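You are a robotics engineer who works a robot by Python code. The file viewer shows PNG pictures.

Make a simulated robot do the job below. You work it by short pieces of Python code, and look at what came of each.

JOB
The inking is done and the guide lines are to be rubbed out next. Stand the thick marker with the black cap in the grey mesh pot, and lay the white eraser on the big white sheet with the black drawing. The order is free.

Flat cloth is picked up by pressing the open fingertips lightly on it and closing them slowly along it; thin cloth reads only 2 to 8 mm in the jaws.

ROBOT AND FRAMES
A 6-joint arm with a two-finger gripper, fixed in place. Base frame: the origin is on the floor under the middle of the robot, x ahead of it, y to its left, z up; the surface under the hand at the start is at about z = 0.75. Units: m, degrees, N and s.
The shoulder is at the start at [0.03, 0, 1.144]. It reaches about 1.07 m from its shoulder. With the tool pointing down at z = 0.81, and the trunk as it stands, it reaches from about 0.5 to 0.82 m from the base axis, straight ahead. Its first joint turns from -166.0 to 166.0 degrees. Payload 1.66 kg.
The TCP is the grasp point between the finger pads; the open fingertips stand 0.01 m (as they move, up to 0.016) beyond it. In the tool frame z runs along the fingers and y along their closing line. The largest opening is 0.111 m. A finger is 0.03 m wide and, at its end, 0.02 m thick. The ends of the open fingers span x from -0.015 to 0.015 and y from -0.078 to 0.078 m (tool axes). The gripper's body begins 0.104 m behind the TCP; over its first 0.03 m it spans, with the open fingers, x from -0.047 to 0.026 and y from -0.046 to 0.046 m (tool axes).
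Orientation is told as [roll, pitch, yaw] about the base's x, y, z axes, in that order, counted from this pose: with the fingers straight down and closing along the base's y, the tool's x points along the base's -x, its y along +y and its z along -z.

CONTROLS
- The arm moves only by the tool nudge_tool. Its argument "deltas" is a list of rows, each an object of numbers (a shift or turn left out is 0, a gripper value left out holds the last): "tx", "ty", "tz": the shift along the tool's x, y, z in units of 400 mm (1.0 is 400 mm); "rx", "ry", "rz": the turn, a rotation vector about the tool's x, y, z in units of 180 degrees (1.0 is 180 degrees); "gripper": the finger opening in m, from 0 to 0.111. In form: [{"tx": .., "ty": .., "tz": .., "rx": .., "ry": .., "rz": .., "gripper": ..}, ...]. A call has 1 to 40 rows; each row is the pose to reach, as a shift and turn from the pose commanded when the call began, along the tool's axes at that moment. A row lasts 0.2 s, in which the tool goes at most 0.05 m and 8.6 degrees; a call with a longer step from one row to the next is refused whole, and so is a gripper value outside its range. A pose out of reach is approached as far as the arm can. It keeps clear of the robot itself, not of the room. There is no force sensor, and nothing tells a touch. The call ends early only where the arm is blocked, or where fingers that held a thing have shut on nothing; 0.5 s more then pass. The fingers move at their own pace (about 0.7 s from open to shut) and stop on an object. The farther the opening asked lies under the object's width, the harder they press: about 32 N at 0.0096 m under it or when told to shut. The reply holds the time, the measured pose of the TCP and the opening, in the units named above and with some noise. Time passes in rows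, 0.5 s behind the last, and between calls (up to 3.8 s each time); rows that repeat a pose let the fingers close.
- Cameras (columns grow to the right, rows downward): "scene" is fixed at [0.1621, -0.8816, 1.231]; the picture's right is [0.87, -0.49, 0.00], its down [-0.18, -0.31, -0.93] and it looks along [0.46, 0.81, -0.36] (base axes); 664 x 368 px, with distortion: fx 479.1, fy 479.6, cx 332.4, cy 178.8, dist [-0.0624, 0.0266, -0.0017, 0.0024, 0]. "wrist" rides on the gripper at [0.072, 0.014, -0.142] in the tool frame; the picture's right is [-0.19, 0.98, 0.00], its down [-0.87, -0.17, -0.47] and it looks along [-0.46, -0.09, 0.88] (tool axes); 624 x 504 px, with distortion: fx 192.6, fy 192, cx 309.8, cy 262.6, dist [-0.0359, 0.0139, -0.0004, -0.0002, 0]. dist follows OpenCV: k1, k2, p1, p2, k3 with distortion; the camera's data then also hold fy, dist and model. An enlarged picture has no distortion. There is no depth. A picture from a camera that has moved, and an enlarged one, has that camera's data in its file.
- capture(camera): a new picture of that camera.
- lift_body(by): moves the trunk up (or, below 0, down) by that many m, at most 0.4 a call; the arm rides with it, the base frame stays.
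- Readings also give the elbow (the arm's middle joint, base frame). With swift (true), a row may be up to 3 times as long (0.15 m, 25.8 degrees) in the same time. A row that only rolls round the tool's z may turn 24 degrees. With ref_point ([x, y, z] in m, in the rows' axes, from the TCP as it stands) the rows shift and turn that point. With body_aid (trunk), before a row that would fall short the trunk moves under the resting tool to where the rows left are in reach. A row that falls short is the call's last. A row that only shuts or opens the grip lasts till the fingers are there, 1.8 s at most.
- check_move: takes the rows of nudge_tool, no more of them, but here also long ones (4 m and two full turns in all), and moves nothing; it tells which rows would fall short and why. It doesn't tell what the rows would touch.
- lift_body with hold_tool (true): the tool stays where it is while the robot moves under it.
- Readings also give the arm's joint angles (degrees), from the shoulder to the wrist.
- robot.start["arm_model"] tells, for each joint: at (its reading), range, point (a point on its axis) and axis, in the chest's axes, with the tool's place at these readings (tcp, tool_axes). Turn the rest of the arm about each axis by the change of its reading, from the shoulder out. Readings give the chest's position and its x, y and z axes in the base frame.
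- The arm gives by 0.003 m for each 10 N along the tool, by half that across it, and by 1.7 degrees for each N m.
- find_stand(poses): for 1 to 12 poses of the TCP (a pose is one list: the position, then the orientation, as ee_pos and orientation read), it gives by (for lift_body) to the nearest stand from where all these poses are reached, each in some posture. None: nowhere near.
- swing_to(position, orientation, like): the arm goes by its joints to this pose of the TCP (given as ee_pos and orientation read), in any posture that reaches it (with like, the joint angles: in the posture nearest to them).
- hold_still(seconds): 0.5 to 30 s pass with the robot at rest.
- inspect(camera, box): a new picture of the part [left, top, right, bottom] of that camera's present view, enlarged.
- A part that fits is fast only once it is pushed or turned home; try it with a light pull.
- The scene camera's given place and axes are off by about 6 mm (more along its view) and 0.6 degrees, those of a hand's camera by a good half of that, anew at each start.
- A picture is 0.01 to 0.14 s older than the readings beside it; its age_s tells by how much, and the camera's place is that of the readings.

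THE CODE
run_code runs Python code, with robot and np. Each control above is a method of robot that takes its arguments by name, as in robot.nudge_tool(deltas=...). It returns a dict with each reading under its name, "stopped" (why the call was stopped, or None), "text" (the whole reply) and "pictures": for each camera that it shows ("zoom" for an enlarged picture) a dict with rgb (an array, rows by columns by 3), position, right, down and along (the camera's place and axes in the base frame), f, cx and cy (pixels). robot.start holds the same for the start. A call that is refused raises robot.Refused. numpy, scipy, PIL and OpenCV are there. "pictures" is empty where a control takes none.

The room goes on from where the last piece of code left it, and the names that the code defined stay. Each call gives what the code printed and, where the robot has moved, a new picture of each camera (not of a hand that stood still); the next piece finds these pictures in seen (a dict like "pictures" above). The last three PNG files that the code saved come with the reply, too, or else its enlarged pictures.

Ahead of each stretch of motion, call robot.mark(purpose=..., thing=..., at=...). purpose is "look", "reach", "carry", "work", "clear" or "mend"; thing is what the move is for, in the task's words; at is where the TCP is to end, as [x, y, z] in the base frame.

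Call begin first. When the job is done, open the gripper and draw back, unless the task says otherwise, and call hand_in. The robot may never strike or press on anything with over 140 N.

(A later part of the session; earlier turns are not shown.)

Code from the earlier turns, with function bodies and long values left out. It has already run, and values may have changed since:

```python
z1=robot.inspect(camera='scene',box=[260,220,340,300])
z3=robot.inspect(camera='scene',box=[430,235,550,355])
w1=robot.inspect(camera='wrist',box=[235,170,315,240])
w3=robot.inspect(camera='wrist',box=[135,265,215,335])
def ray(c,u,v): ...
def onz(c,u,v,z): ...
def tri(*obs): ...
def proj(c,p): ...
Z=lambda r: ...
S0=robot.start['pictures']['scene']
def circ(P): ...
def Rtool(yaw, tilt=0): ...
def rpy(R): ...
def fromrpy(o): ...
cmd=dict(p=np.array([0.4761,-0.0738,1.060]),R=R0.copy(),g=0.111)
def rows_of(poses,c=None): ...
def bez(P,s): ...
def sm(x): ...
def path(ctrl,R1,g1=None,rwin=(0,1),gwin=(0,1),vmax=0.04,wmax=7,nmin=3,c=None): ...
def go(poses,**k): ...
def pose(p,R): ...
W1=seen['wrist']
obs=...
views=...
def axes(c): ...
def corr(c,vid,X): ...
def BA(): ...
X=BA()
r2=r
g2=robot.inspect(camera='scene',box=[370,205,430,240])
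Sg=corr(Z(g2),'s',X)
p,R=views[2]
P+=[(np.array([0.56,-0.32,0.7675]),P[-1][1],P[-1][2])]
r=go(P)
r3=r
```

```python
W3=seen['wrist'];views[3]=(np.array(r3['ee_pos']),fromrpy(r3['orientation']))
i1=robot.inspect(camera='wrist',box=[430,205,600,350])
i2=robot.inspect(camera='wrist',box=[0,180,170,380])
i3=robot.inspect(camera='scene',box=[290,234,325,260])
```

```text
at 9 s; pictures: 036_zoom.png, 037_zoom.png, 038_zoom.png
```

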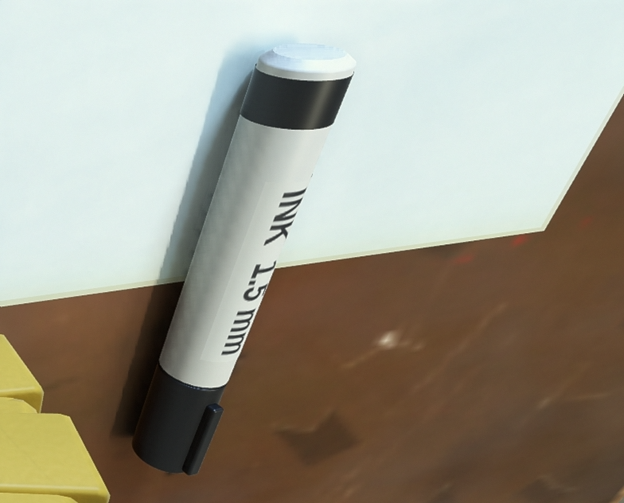

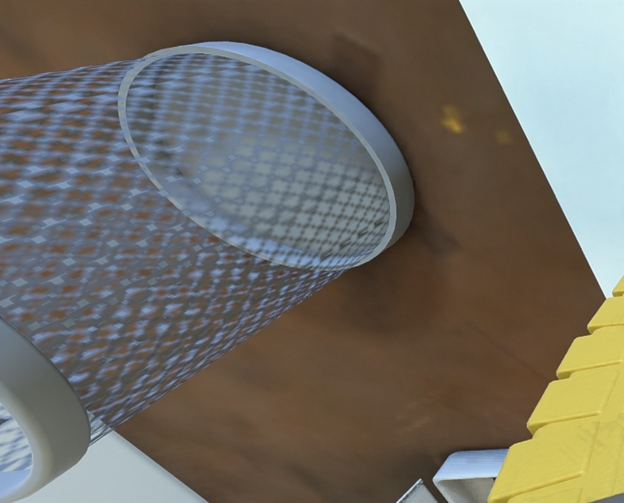

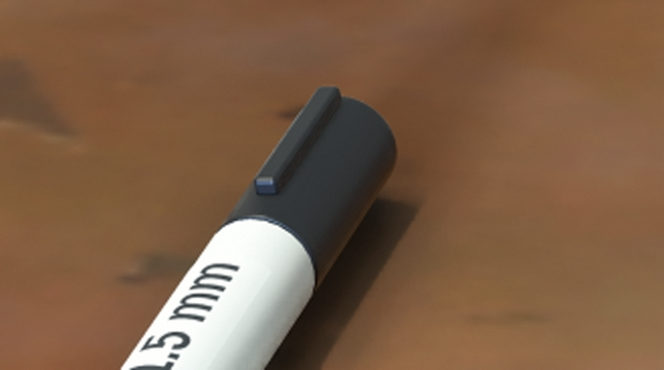

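```python
obs['T_sheetB'].append((Z(i1),3,545,231))
obs['T_yellow'].append((Z(i2),3,454,121))
obs['clip1']=[(Z(i3),'s',265,179),(Z(w1),0,398,356),(Z(i1),3,219,407)]
obs['clip2']=[(Z(i3),'s',329,87),(Z(w1),0,473,401),(Z(i1),3,194,473)]
obs['tail']=[(Z(z1),'s',263,272),(Z(w1),0,106,163),(Z(i1),3,309,52)]
obs['T_w2']=[(Z(z1),'s',208,141),(Z(w1),0,503,173),(Z(i1),3,386,340)]
obs['T_sheetC']=[(Z(z3),'s',158,140),(S0,'s',434,280)]
del obs['T_sheetC']
obs['T_blue'].append((Z(g2),'s',12,310))
for n in list(obs):
    if n in X['P']:
        e=[np.round(proj(corr(c,vid,X),X['P'][n])[0]-[u,v],1) for c,vid,u,v in obs[n]]
        if np.abs(e).max()>5: print(n,e)
X=BA()
for n in ('tail','clip1','clip2','T_yellow','T_sheetB'):print(n,X['P'][n])
zt=X['zt']
Cw=corr(Z(w1),0,X)
mt,mc=onz(Cw,106,163,zt+.0085),onz(Cw,479,400,zt+.0085);print(mt,mc,np.linalg.norm(mc-mt),np.degrees(np.arctan2(*(mc-mt)[1::-1])))
Ci=corr(Z(i1),3,X)
for a,b in [((241,116),(333,125)),((160,363),(228,384)),((134,443),(194,460))]:
    d=ray(Ci,*a)[1]+ray(Ci,*b)[1];o=Ci['position'];print(o+d*(zt+.0085-o[2])/d[2])
for h in (0.845,0.85,0.855):
    print(h,circ([onz(corr(Z(z3),'s',X),*p,h) for p in [(252,105),(275,78),(320,71),(380,84),(420,110),(428,132),(405,156),(360,161),(300,149),(265,128)]]),
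      circ([onz(corr(Z(w3),0,X),*p,h) for p in [(113,305),(135,265),(195,250),(270,268),(335,315),(364,370),(345,410),(285,427),(200,410),(135,362)]]))
print(circ([onz(corr(Z(i2),3,X),*p,zt+0.011) for p in [(118,105),(140,60),(200,46),(290,76),(360,135),(396,210),(370,259),(320,270),(240,250),(155,187)]]))
```

```text
T_sheetB [array([-1. ,  0.3]), array([-0. ,  0.6]), array([-5.6,  0.5])]
T_sm1 [array([ 0.4, -0.2]), array([0.7, 0.6]), array([ 16. , -21.7])]
clip1 [array([1.1, 5.5]), array([ 1. , -0.5]), array([-4.6,  3.5])]
T_scr2 [array([1.1, 7.5]), array([ 0.8, -0.6])]
cost 61.953885180907605 165 max 27.100776109795177
scene [-0.0004 -0.0012 -0.008  -0.0007 -0.0028  0.0006] 
wrist [-0.0028  0.0006  0.0012 -0.0029 -0.0003 -0.0022] [0.0006 0.0016 0.0027 0.0022 0.0022 0.0028] 
zt 0.7535533134305136 0.0030983583875007228 finger [0.0118 0.0232 0.005 ] [0.0004 0.0004 0.0031]
{0: array([ 0.0001,  0.0002,  0.0001,  0.0006, -0.0003, -0.    ]), 1: array([-0.0004, -0.0004, -0.    , -0.0005, -0.0003,  0.0003]), 2: array([ 0., -0.,  0., -0., -0., -0.]), 3: array([ 0.0003,  0.0001, -0.0002,  0.    , -0.0005, -0.0001])}
tail [ 0.4412 -0.2121  0.7624]
clip1 [ 0.5138 -0.137   0.7716]
clip2 [ 0.5336 -0.1169  0.7713]
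T_yellow [ 0.6151 -0.4347  0.7535]
T_sheetB [ 0.424  -0.0997  0.7537]
[ 0.4415 -0.212   0.7621] [ 0.5359 -0.1159  0.7621] 0.13475468750996983 45.55070317845738
[ 0.4527 -0.1998  0.7621]
[ 0.5111 -0.1419  0.7621]
[ 0.5357 -0.1181  0.7621]
0.845 (array([ 0.6709, -0.4691]), np.float64(0.041437966233820143)) (array([ 0.6682, -0.4827]), np.float64(0.041244301612298105))
0.85 (array([ 0.6643, -0.4745]), np.float64(0.0409067000362083)) (array([ 0.6646, -0.4768]), np.float64(0.04066576487420644))
0.855 (array([ 0.6578, -0.4799]), np.float64(0.040375433838581075)) (array([ 0.6609, -0.471 ]), np.float64(0.04008722813611075))
(array([ 0.6628, -0.4758]), np.float64(0.04039667242343839))
at 9 s; pictures: none, as the robot has not moved
```

```python
obs['T_sm1']=obs['T_sm1'][:2]
G=np.array([0.5245,-0.1285,0.7655]);pot=np.array([0.6635,-0.4755,0.851])
for yaw in (30,20,10):
  for tilt in (-75,-85):
    keys=[(G+[0,0,.05],Rtool(45.2)),(G,Rtool(45.2)),(G+[0,0,.08],Rtool(45.2)),(np.array([.6,-.3,.97]),Rtool(35,-45)),(pot+[0,0,.14],Rtool(yaw,tilt)),(pot+[0,0,.02],Rtool(yaw,tilt)),(pot+[-.06,-.02,.08],Rtool(yaw,tilt))]
    print(yaw,tilt,robot.check_move(deltas=rows_of([(np.array(p),R,0.04) for p,R in keys]))['text'])
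```

```text
30 -75 would fall short: row 6 (row 6: joint 2 at its end (1 is at the shoulder); short by 0.015 m and 0.0 degrees; another posture of the arm reaches the last pose; with body_aid the robot looks for a place from which the rows are in reach)
30 -85 would fall short: row 6, 7 (row 6: joint 2 at its end (1 is at the shoulder); short by 0.058 m and 0.0 degrees; another posture of the arm reaches the last pose; with body_aid the robot looks for a place from which the rows are in reach)
20 -75 every row is in reach
20 -85 would fall short: row 6 (row 6: joint 2 at its end (1 is at the shoulder); short by 0.019 m and 0.0 degrees; another posture of the arm reaches the last pose; with body_aid the robot looks for a place from which the rows are in reach)
10 -75 every row is in reach
10 -85 every row is in reach
at 9 s; pictures: scene, wrist
```

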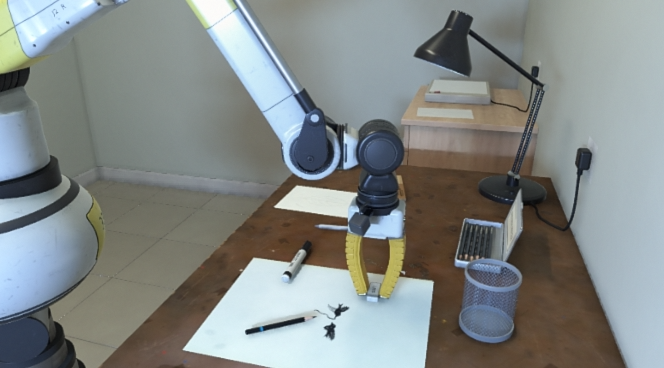

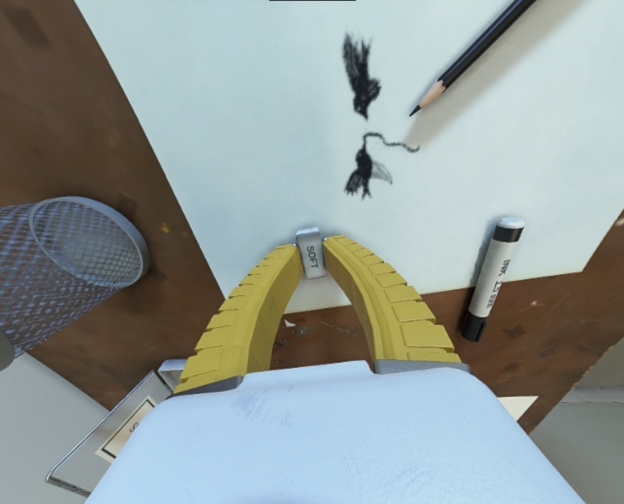

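```python
robot.mark(purpose='clear',thing='white eraser',at=[0.56,-0.32,0.7675])
r=go([(cmd['p'],cmd['R'],0.042)])
robot.mark(purpose='reach',thing='thick marker with the black cap',at=[float(x) for x in G])
P=path([[0.56,-0.32,0.86],[0.5245,-0.1285,0.85],[0.5245,-0.1285,0.795]],Rtool(45.2),vmax=0.035)
for p,_,_ in P[:4]:print(p)
r=go(P);r4=r
j1=robot.inspect(camera='wrist',box=[230,110,390,300])
j2=robot.inspect(camera='scene',box=[265,205,405,315])
```

```text
time: 9.5
ee_pos: [0.5575, -0.3199, 0.7684]
orientation: [0.0, -0.2, 47.0]
gripper_width: 0.0421
joint angles: [31.3, 63.5, 0.0, 148.1, 0.1, 90.1, -78.3]
elbow: [0.3169, -0.1747, 1.311]
joints allow a turn about the tool's z of: [250.0, -90.0]
trunk travel left (down, up): [-0.142, 0.448]
chest position: [-0.0012, -0.0009, 1.1438]
chest axes: [[1.0, 0.0, 0.0], [0.0, 1.0, 0.0], [0.0, 0.0, 1.0]]
stopped None err [-0.0025  0.0001  0.0009] cmd rpy [ 0.  0. 47.]
[ 0.5598 -0.3192  0.7778]
[ 0.5585 -0.3121  0.7969]
[ 0.5545 -0.2905  0.8183]
[ 0.5494 -0.2627  0.8304]
time: 11.9
ee_pos: [0.5234, -0.1288, 0.7929]
orientation: [0.0, -0.1, 45.5]
gripper_width: 0.0421
joint angles: [14.7, 52.9, 0.0, 161.2, 0.1, 89.9, -60.2]
elbow: [0.318, -0.0769, 1.3721]
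joints allow a turn about the tool's z of: [230.0, -110.0]
trunk travel left (down, up): [-0.142, 0.448]
chest position: [-0.0013, -0.0009, 1.1438]
chest axes: [[1.0, 0.0, 0.0001], [0.0, 1.0, 0.0], [-0.0001, 0.0, 1.0]]
stopped None err [-0.0011 -0.0003 -0.0021] cmd rpy [ 0.   0.  45.2]
at 12 s; pictures: scene, wrist, 048_zoom.png, 049_zoom.png
```

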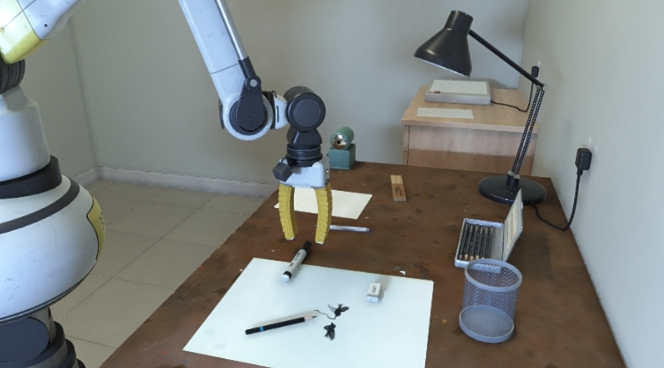

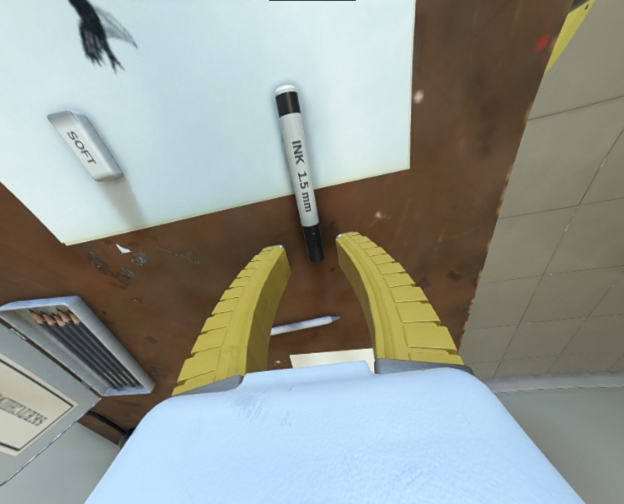

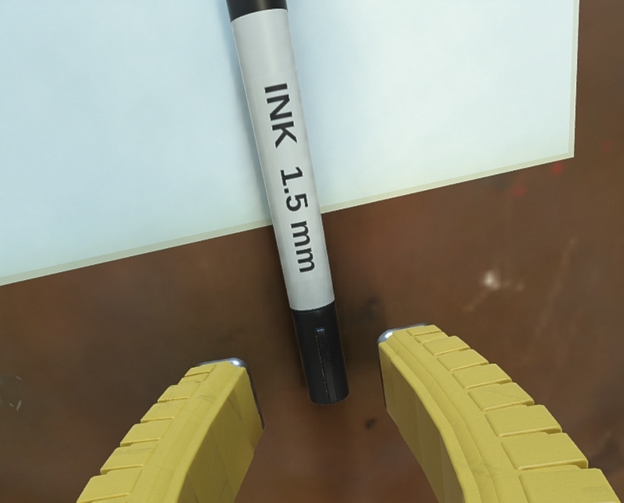

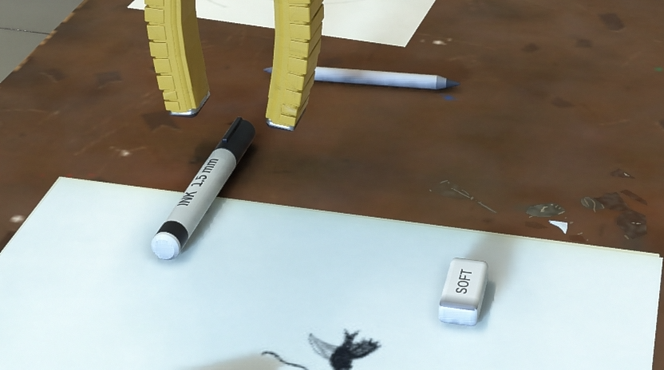

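```python
W4=seen['wrist'];views[4]=(np.array(r4['ee_pos']),fromrpy(r4['orientation']))
obs['T_sheetB'].append((Z(j1),4,574,157))
obs['T_w2'].append((Z(j1),4,490,279))
obs['clip1'].append((Z(j1),4,320,331))
obs['T_sheetC']=[(Z(z3),'s',158,140),(W4,4,66,245)]
X=BA();zt=X['zt']
Cj=corr(Z(j1),4,X);p,R=views[4]
for a,b in [((231,22),(287,12)),((290,308),(334,301)),((312,402),(348,396))]:
    d=ray(Cj,*a)[1]+ray(Cj,*b)[1];o=Cj['position'];q=o+d*(zt+.0085-o[2])/d[2];print(q,R.T@(q-p),np.linalg.norm(ray(Cj,*a)[1]-ray(Cj,*b)[1])*np.linalg.norm(q-o))
print(R.T@(W4['position']-p), views[1][1].T@(W1['position']-views[1][0]))
```

```text
cost 18.33277030643336 180 max 5.088394934686069
scene [-0.0004 -0.0011 -0.0094 -0.001  -0.0032  0.0007] 
wrist [-0.0028  0.0003  0.001  -0.003  -0.0012 -0.003 ] [0.0006 0.0015 0.0026 0.0022 0.0021 0.0026] 
zt 0.7529795096125025 0.0030224537554456453 finger [0.0119 0.0232 0.0055] [0.0004 0.0004 0.0031]
{0: array([-0.0001,  0.0004,  0.0001,  0.0011, -0.    ,  0.    ]), 1: array([-0.0005, -0.0002, -0.0001, -0.0002, -0.0001,  0.0002]), 2: array([ 0.,  0., -0.,  0., -0.,  0.]), 3: array([ 0.0001,  0.0001, -0.0003,  0.0001, -0.0002, -0.    ]), 4: array([ 0.0005, -0.0003,  0.0002, -0.0006, -0.0009, -0.0001])}
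[ 0.4511 -0.2012  0.7615] [0.1024 0.0008 0.0312] 0.015679425612552006
[ 0.5098 -0.1429  0.7615] [ 0.0196 -0.0002  0.0314] 0.015746144685000654
[ 0.5369 -0.1156  0.7615] [-0.0188 -0.0004  0.0315] 0.014219262576601369
[ 0.0721  0.0136 -0.1415] [ 0.0725  0.0147 -0.1416]
at 12 s; pictures: none, as the robot has not moved
```

```python
G=np.array([0.5245,-0.1285,0.7657])
robot.mark(purpose='reach',thing='thick marker with the black cap',at=[float(x) for x in G])
P=path([G],Rtool(45),vmax=0.015)
P+=[P[-1],(P[-1][0],P[-1][1],0.007)]
r=go(P);r5=r
k1=robot.inspect(camera='wrist',box=[250,190,380,300])
k2=robot.inspect(camera='scene',box=[278,232,332,268])
```

```text
time: 13.9
ee_pos: [0.5245, -0.1286, 0.7644]
orientation: [0.0, -0.2, 44.9]
gripper_width: 0.0132
joint angles: [14.7, 57.2, 0.0, 163.8, 0.2, 89.9, -59.7]
elbow: [0.3324, -0.0822, 1.3477]
joints allow a turn about the tool's z of: [230.0, -110.0]
trunk travel left (down, up): [-0.142, 0.448]
chest position: [-0.0013, -0.0008, 1.1439]
chest axes: [[1.0, 0.0, 0.0001], [0.0, 1.0, -0.0001], [-0.0001, 0.0001, 1.0]]
stopped None err [ 0.     -0.0001 -0.0013] cmd rpy [ 0.  0. 45.]
at 14 s; pictures: scene, wrist, 052_zoom.png, 053_zoom.png
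```

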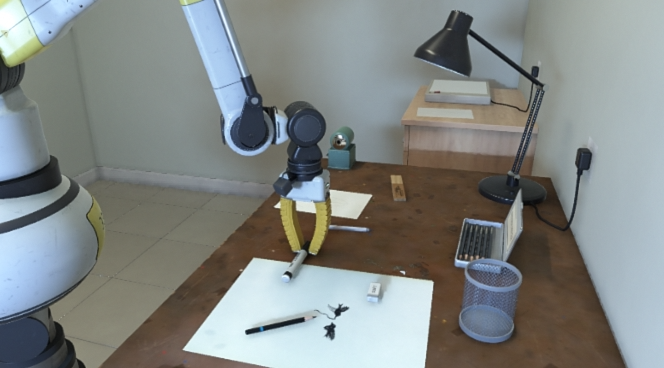

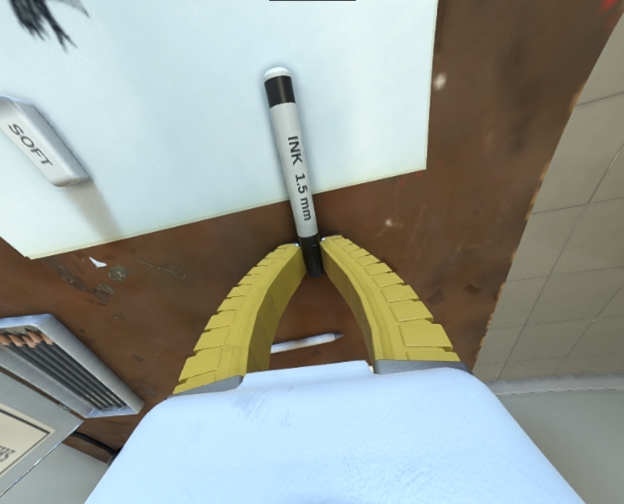

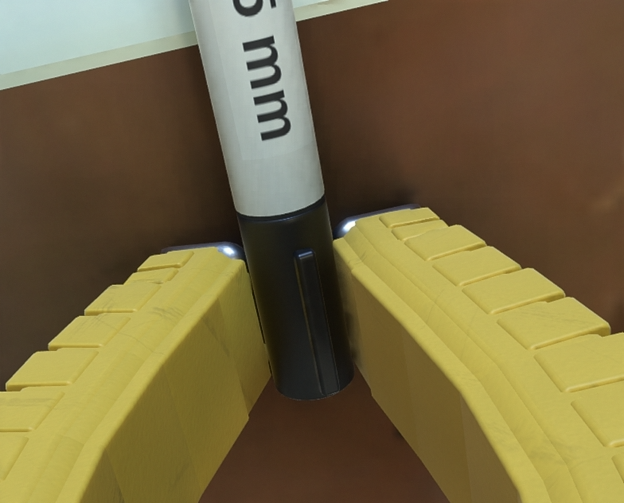

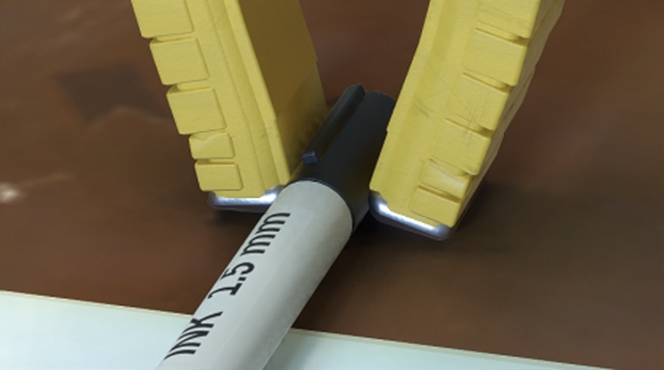

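```python
tail_t=np.array([0.118,0,0.003]);Rp=Rtool(5,-78);hd=np.array([np.cos(np.radians(5)),np.sin(np.radians(5)),0])
over=pot-0.003*hd+[0,0,0.022]-Rp@tail_t
final=over.copy();final[2]=0.876
P=path([G+[0,0,0.13],[0.58,-0.27,1.03],over+[-0.015,0.04,0.045],over],Rp,rwin=(0.08,0.88),vmax=0.036,wmax=6.5)
for p,R,g in P:
    t=p+R@tail_t;print(p,rpy(R).round(0),'tail',t,'dpot %.3f'%np.linalg.norm(t[:2]-pot[:2]),'wrist',p-0.25*R[:,2])
print(robot.check_move(deltas=rows_of(P+[(final,Rp,0.007),(final-[0,0,.006],Rp,0.007)]))['text'])
```

```text
[ 0.5247 -0.1289  0.7775] [ 0.  0. 45.] tail [ 0.4412 -0.2124  0.7745] dpot 0.344 wrist [ 0.5247 -0.1289  1.0275]
[ 0.526  -0.1322  0.8007] [ 0.  0. 45.] tail [ 0.4425 -0.2157  0.7977] dpot 0.341 wrist [ 0.526  -0.1322  1.0507]
[ 0.5302 -0.1424  0.8342] [-1. -3. 44.] tail [ 0.4449 -0.2235  0.8243] dpot 0.334 wrist [ 0.516  -0.1488  1.0837]
[ 0.5365 -0.1576  0.8651] [-3. -9. 41.] tail [ 0.4494 -0.2345  0.8444] dpot 0.322 wrist [ 0.5002 -0.1731  1.1119]
[ 0.5436 -0.1742  0.89  ] [ -4. -14.  39.] tail [ 0.4557 -0.2462  0.858 ] dpot 0.309 wrist [ 0.4838 -0.1982  1.1316]
[ 0.5509 -0.1912  0.9105] [ -6. -20.  37.] tail [ 0.4636 -0.2577  0.8673] dpot 0.296 wrist [ 0.4678 -0.2223  1.1442]
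[ 0.5585 -0.2084  0.928 ] [ -7. -26.  35.] tail [ 0.4729 -0.2691  0.874 ] dpot 0.281 wrist [ 0.4527 -0.2454  1.1515]
[ 0.5664 -0.2261  0.9434] [ -8. -32.  33.] tail [ 0.4838 -0.2806  0.8791] dpot 0.265 wrist [ 0.4387 -0.2674  1.1542]
[ 0.5746 -0.2443  0.957 ] [ -9. -37.  31.] tail [ 0.4962 -0.2923  0.883 ] dpot 0.248 wrist [ 0.4261 -0.2885  1.1532]
[ 0.5833 -0.2632  0.9692] [-10. -43.  29.] tail [ 0.5102 -0.3045  0.8862] dpot 0.230 wrist [ 0.4153 -0.3086  1.1487]
[ 0.5924 -0.283   0.9801] [-10. -49.  27.] tail [ 0.5258 -0.3175  0.889 ] dpot 0.210 wrist [ 0.4066 -0.3282  1.1412]
[ 0.6022 -0.304   0.9899] [-10. -55.  25.] tail [ 0.5431 -0.3317  0.8916] dpot 0.188 wrist [ 0.4005 -0.3474  1.131 ]
[ 0.613  -0.3269  0.9984] [-10. -61.  22.] tail [ 0.5622 -0.3478  0.8939] dpot 0.163 wrist [ 0.3973 -0.3669  1.1184]
[ 0.6251 -0.3525  1.0055] [ -9. -67.  18.] tail [ 0.5836 -0.3667  0.896 ] dpot 0.135 wrist [ 0.3977 -0.3876  1.1032]
[ 0.6395 -0.3825  1.0105] [ -6. -72.  13.] tail [ 0.6077 -0.3904  0.8971] dpot 0.102 wrist [ 0.4027 -0.4113  1.0854]
[ 0.6547 -0.4143  1.0112] [ -2. -77.   7.] tail [ 0.6314 -0.4172  0.8955] dpot 0.067 wrist [ 0.4122 -0.437   1.0672]
[ 0.6697 -0.4458  1.0056] [  0. -78.   5.] tail [ 0.6482 -0.4476  0.8896] dpot 0.032 wrist [ 0.4261 -0.4671  1.0576]
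[ 0.6786 -0.4654  0.9964] [  0. -78.   5.] tail [ 0.6571 -0.4673  0.8804] dpot 0.010 wrist [ 0.435  -0.4867  1.0484]
[ 0.682  -0.4739  0.989 ] [  0. -78.   5.] tail [ 0.6605 -0.4758  0.873 ] dpot 0.003 wrist [ 0.4384 -0.4952  1.041 ]
every row is in reach
at 14 s; pictures: scene, wrist
```

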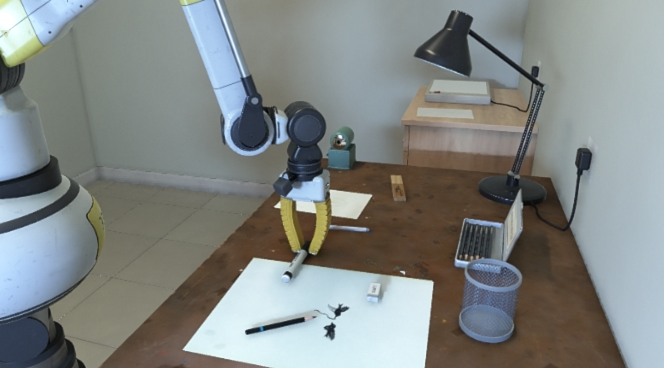

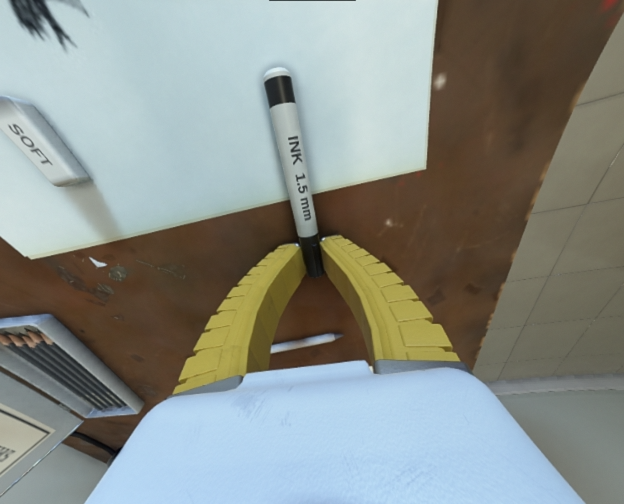

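```python
robot.mark(purpose='carry',thing='thick marker with the black cap',at=[float(x) for x in final])
r=go(P);r6=r
l1=robot.inspect(camera='wrist',box=[190,0,390,160])
l2=robot.inspect(camera='scene',box=[420,150,580,350])
```

```text
time: 18.6
ee_pos: [0.6814, -0.4751, 0.9903]
orientation: [-1.3, -78.1, 6.1]
gripper_width: 0.0127
joint angles: [50.5, 62.5, 0.0, 142.7, 75.5, 56.2, -82.1]
elbow: [0.2399, -0.2578, 1.3175]
joints allow a turn about the tool's z of: [250.0, -90.0]
trunk travel left (down, up): [-0.142, 0.448]
chest position: [-0.0013, -0.0009, 1.1439]
chest axes: [[1.0, 0.0, 0.0001], [0.0, 1.0, 0.0], [-0.0001, 0.0, 1.0]]
stopped None err [-0.0006 -0.0012  0.0013] cmd rpy [  0. -78.   5.]
at 19 s; pictures: scene, wrist, 058_zoom.png, 059_zoom.png
```

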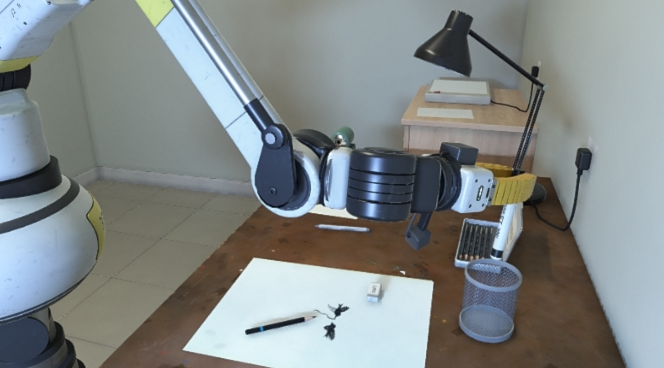

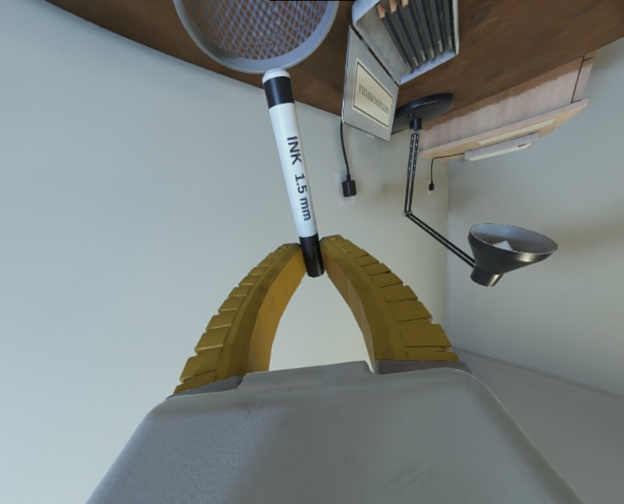

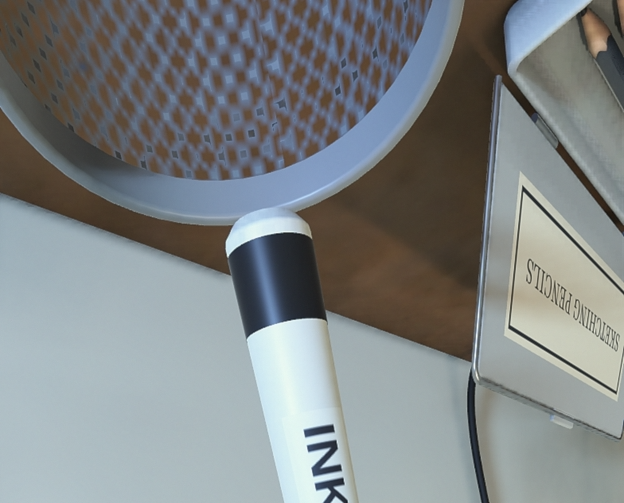

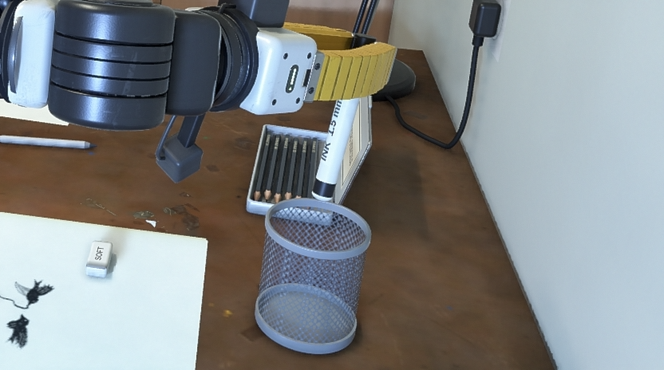

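```python
Cl=corr(Z(l1),6,X);Sl=corr(Z(l2),'s',X)
print('tail',tri((Cl,267,222),(Sl,322,198)))
print('rim',circ([onz(Cl,*p,0.850) for p in [(0,110),(60,172),(130,211),(200,225),(330,197),(400,139),(445,65),(464,2)]]))
print('rim s',circ([onz(Sl,*p,0.851) for p in [(265,220),(280,202),(310,197),(350,210),(371,236),(355,251),(325,253),(285,241)]]))
print(final, final+Rp@tail_t, final+Rp@np.array([0.015,0,0.011]), final+Rp@np.array([0.1,0.014,-0.142]))
```

```text
tail (array([ 0.6625, -0.4772,  0.8739]), [0.0014, 0.0014])
rim (array([ 0.6602, -0.4787]), np.float64(0.04037927789439656))
rim s (array([ 0.6624, -0.4766]), np.float64(0.04111348402921539))
[ 0.682  -0.4739  0.876 ] [ 0.6605 -0.4758  0.76  ] [ 0.6896 -0.4732  0.859 ] [ 0.5217 -0.4738  0.8077]
at 19 s; pictures: none, as the robot has not moved
```

```python
final=np.array([0.681,-0.475,0.8745])
robot.mark(purpose='carry',thing='thick marker with the black cap',at=[float(x) for x in final])
P=path([final],Rp,vmax=0.022)
r=go(P);r7=r
m1=robot.inspect(camera='wrist',box=[180,40,420,300])
m2=robot.inspect(camera='scene',box=[430,230,550,355])
```

```text
time: 20.6
ee_pos: [0.6824, -0.4737, 0.8737]
orientation: [-1.2, -77.9, 6.1]
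gripper_width: 0.0127
joint angles: [50.5, 77.6, 0.0, 149.4, 75.4, 56.2, -82.0]
elbow: [0.2624, -0.2829, 1.2273]
joints allow a turn about the tool's z of: [250.0, -90.0]
trunk travel left (down, up): [-0.142, 0.448]
chest position: [-0.0012, -0.0008, 1.1439]
chest axes: [[1.0, 0.0, 0.0], [0.0, 1.0, -0.0001], [0.0, 0.0001, 1.0]]
stopped None err [ 0.0014  0.0013 -0.0008] cmd rpy [  0. -78.   5.]
at 21 s; pictures: scene, wrist, 062_zoom.png, 063_zoom.png
```

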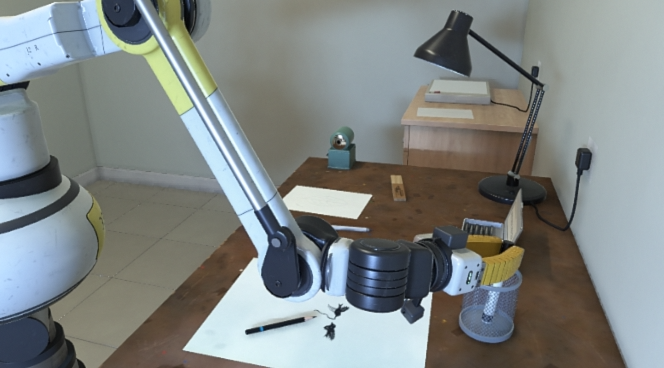

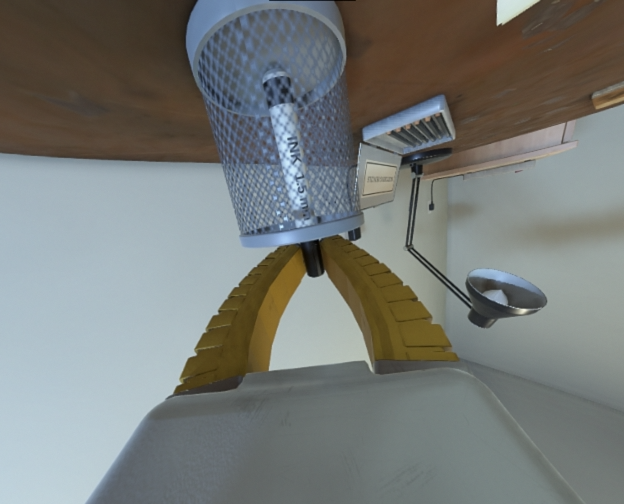

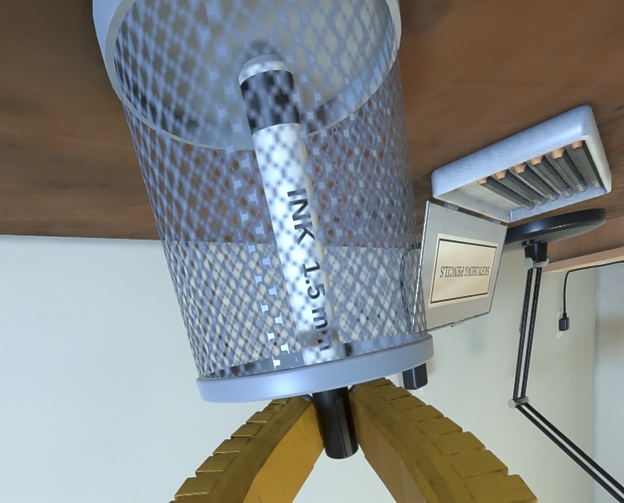

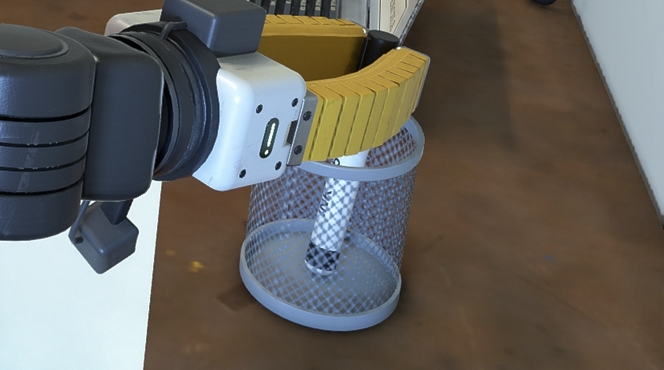

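```python
end=final-0.075*hd+[0,0,0.11]
robot.mark(purpose='clear',thing='thick marker with the black cap',at=[float(x) for x in end])
c=dict(cmd);c['g']=0.06
P=[(final,Rp,0.06)]+path([final-0.025*hd+[0,0,0.03],end],Rp,c=c,vmax=0.03)
chk=robot.check_move(deltas=rows_of(P))['text'];print(chk)
if 'every row' in chk:
    r=go(P)
    n1=robot.inspect(camera='scene',box=[430,235,550,355])
    n2=robot.inspect(camera='scene',box=[170,215,450,368])
```

```text
every row is in reach
time: 23.3
ee_pos: [0.6064, -0.4821, 0.9834]
orientation: [0.2, -78.0, 4.7]
gripper_width: 0.0609
joint angles: [56.5, 60.0, 0.0, 148.9, 76.4, 62.0, -83.5]
elbow: [0.2108, -0.2708, 1.3303]
joints allow a turn about the tool's z of: [250.0, -80.0]
trunk travel left (down, up): [-0.142, 0.448]
chest position: [-0.0012, -0.0009, 1.1438]
chest axes: [[1.0, 0.0, 0.0], [0.0, 1.0, 0.0], [0.0, 0.0, 1.0]]
stopped None err [ 0.0001 -0.0006 -0.0011] cmd rpy [  0. -78.   5.]
at 23 s; pictures: scene, wrist, 067_zoom.png, 068_zoom.png
```

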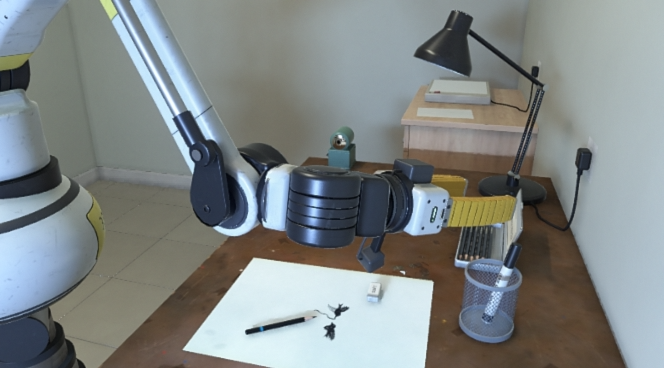

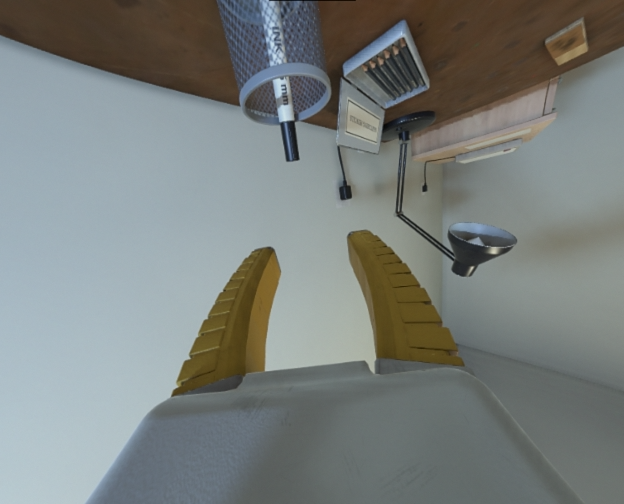

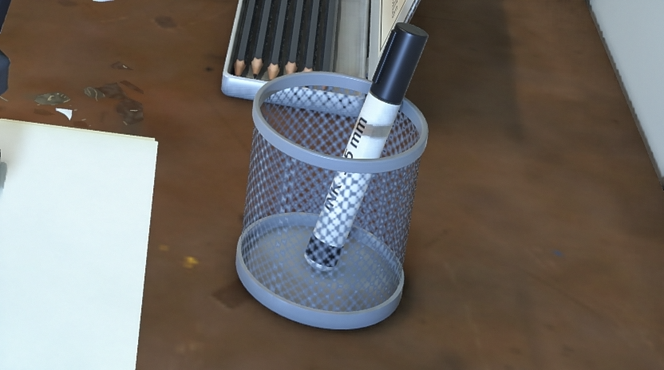

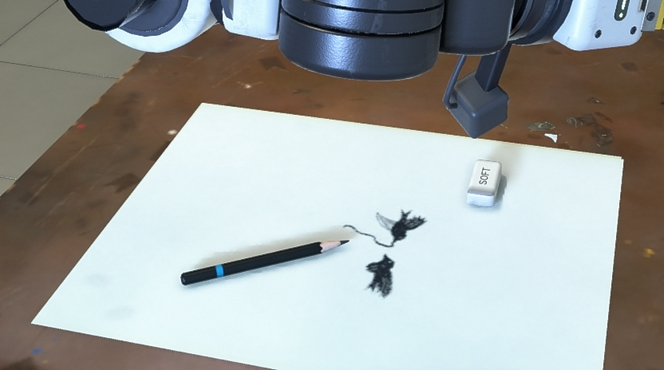

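Request:
hand_in()

```text
Handed in.
```

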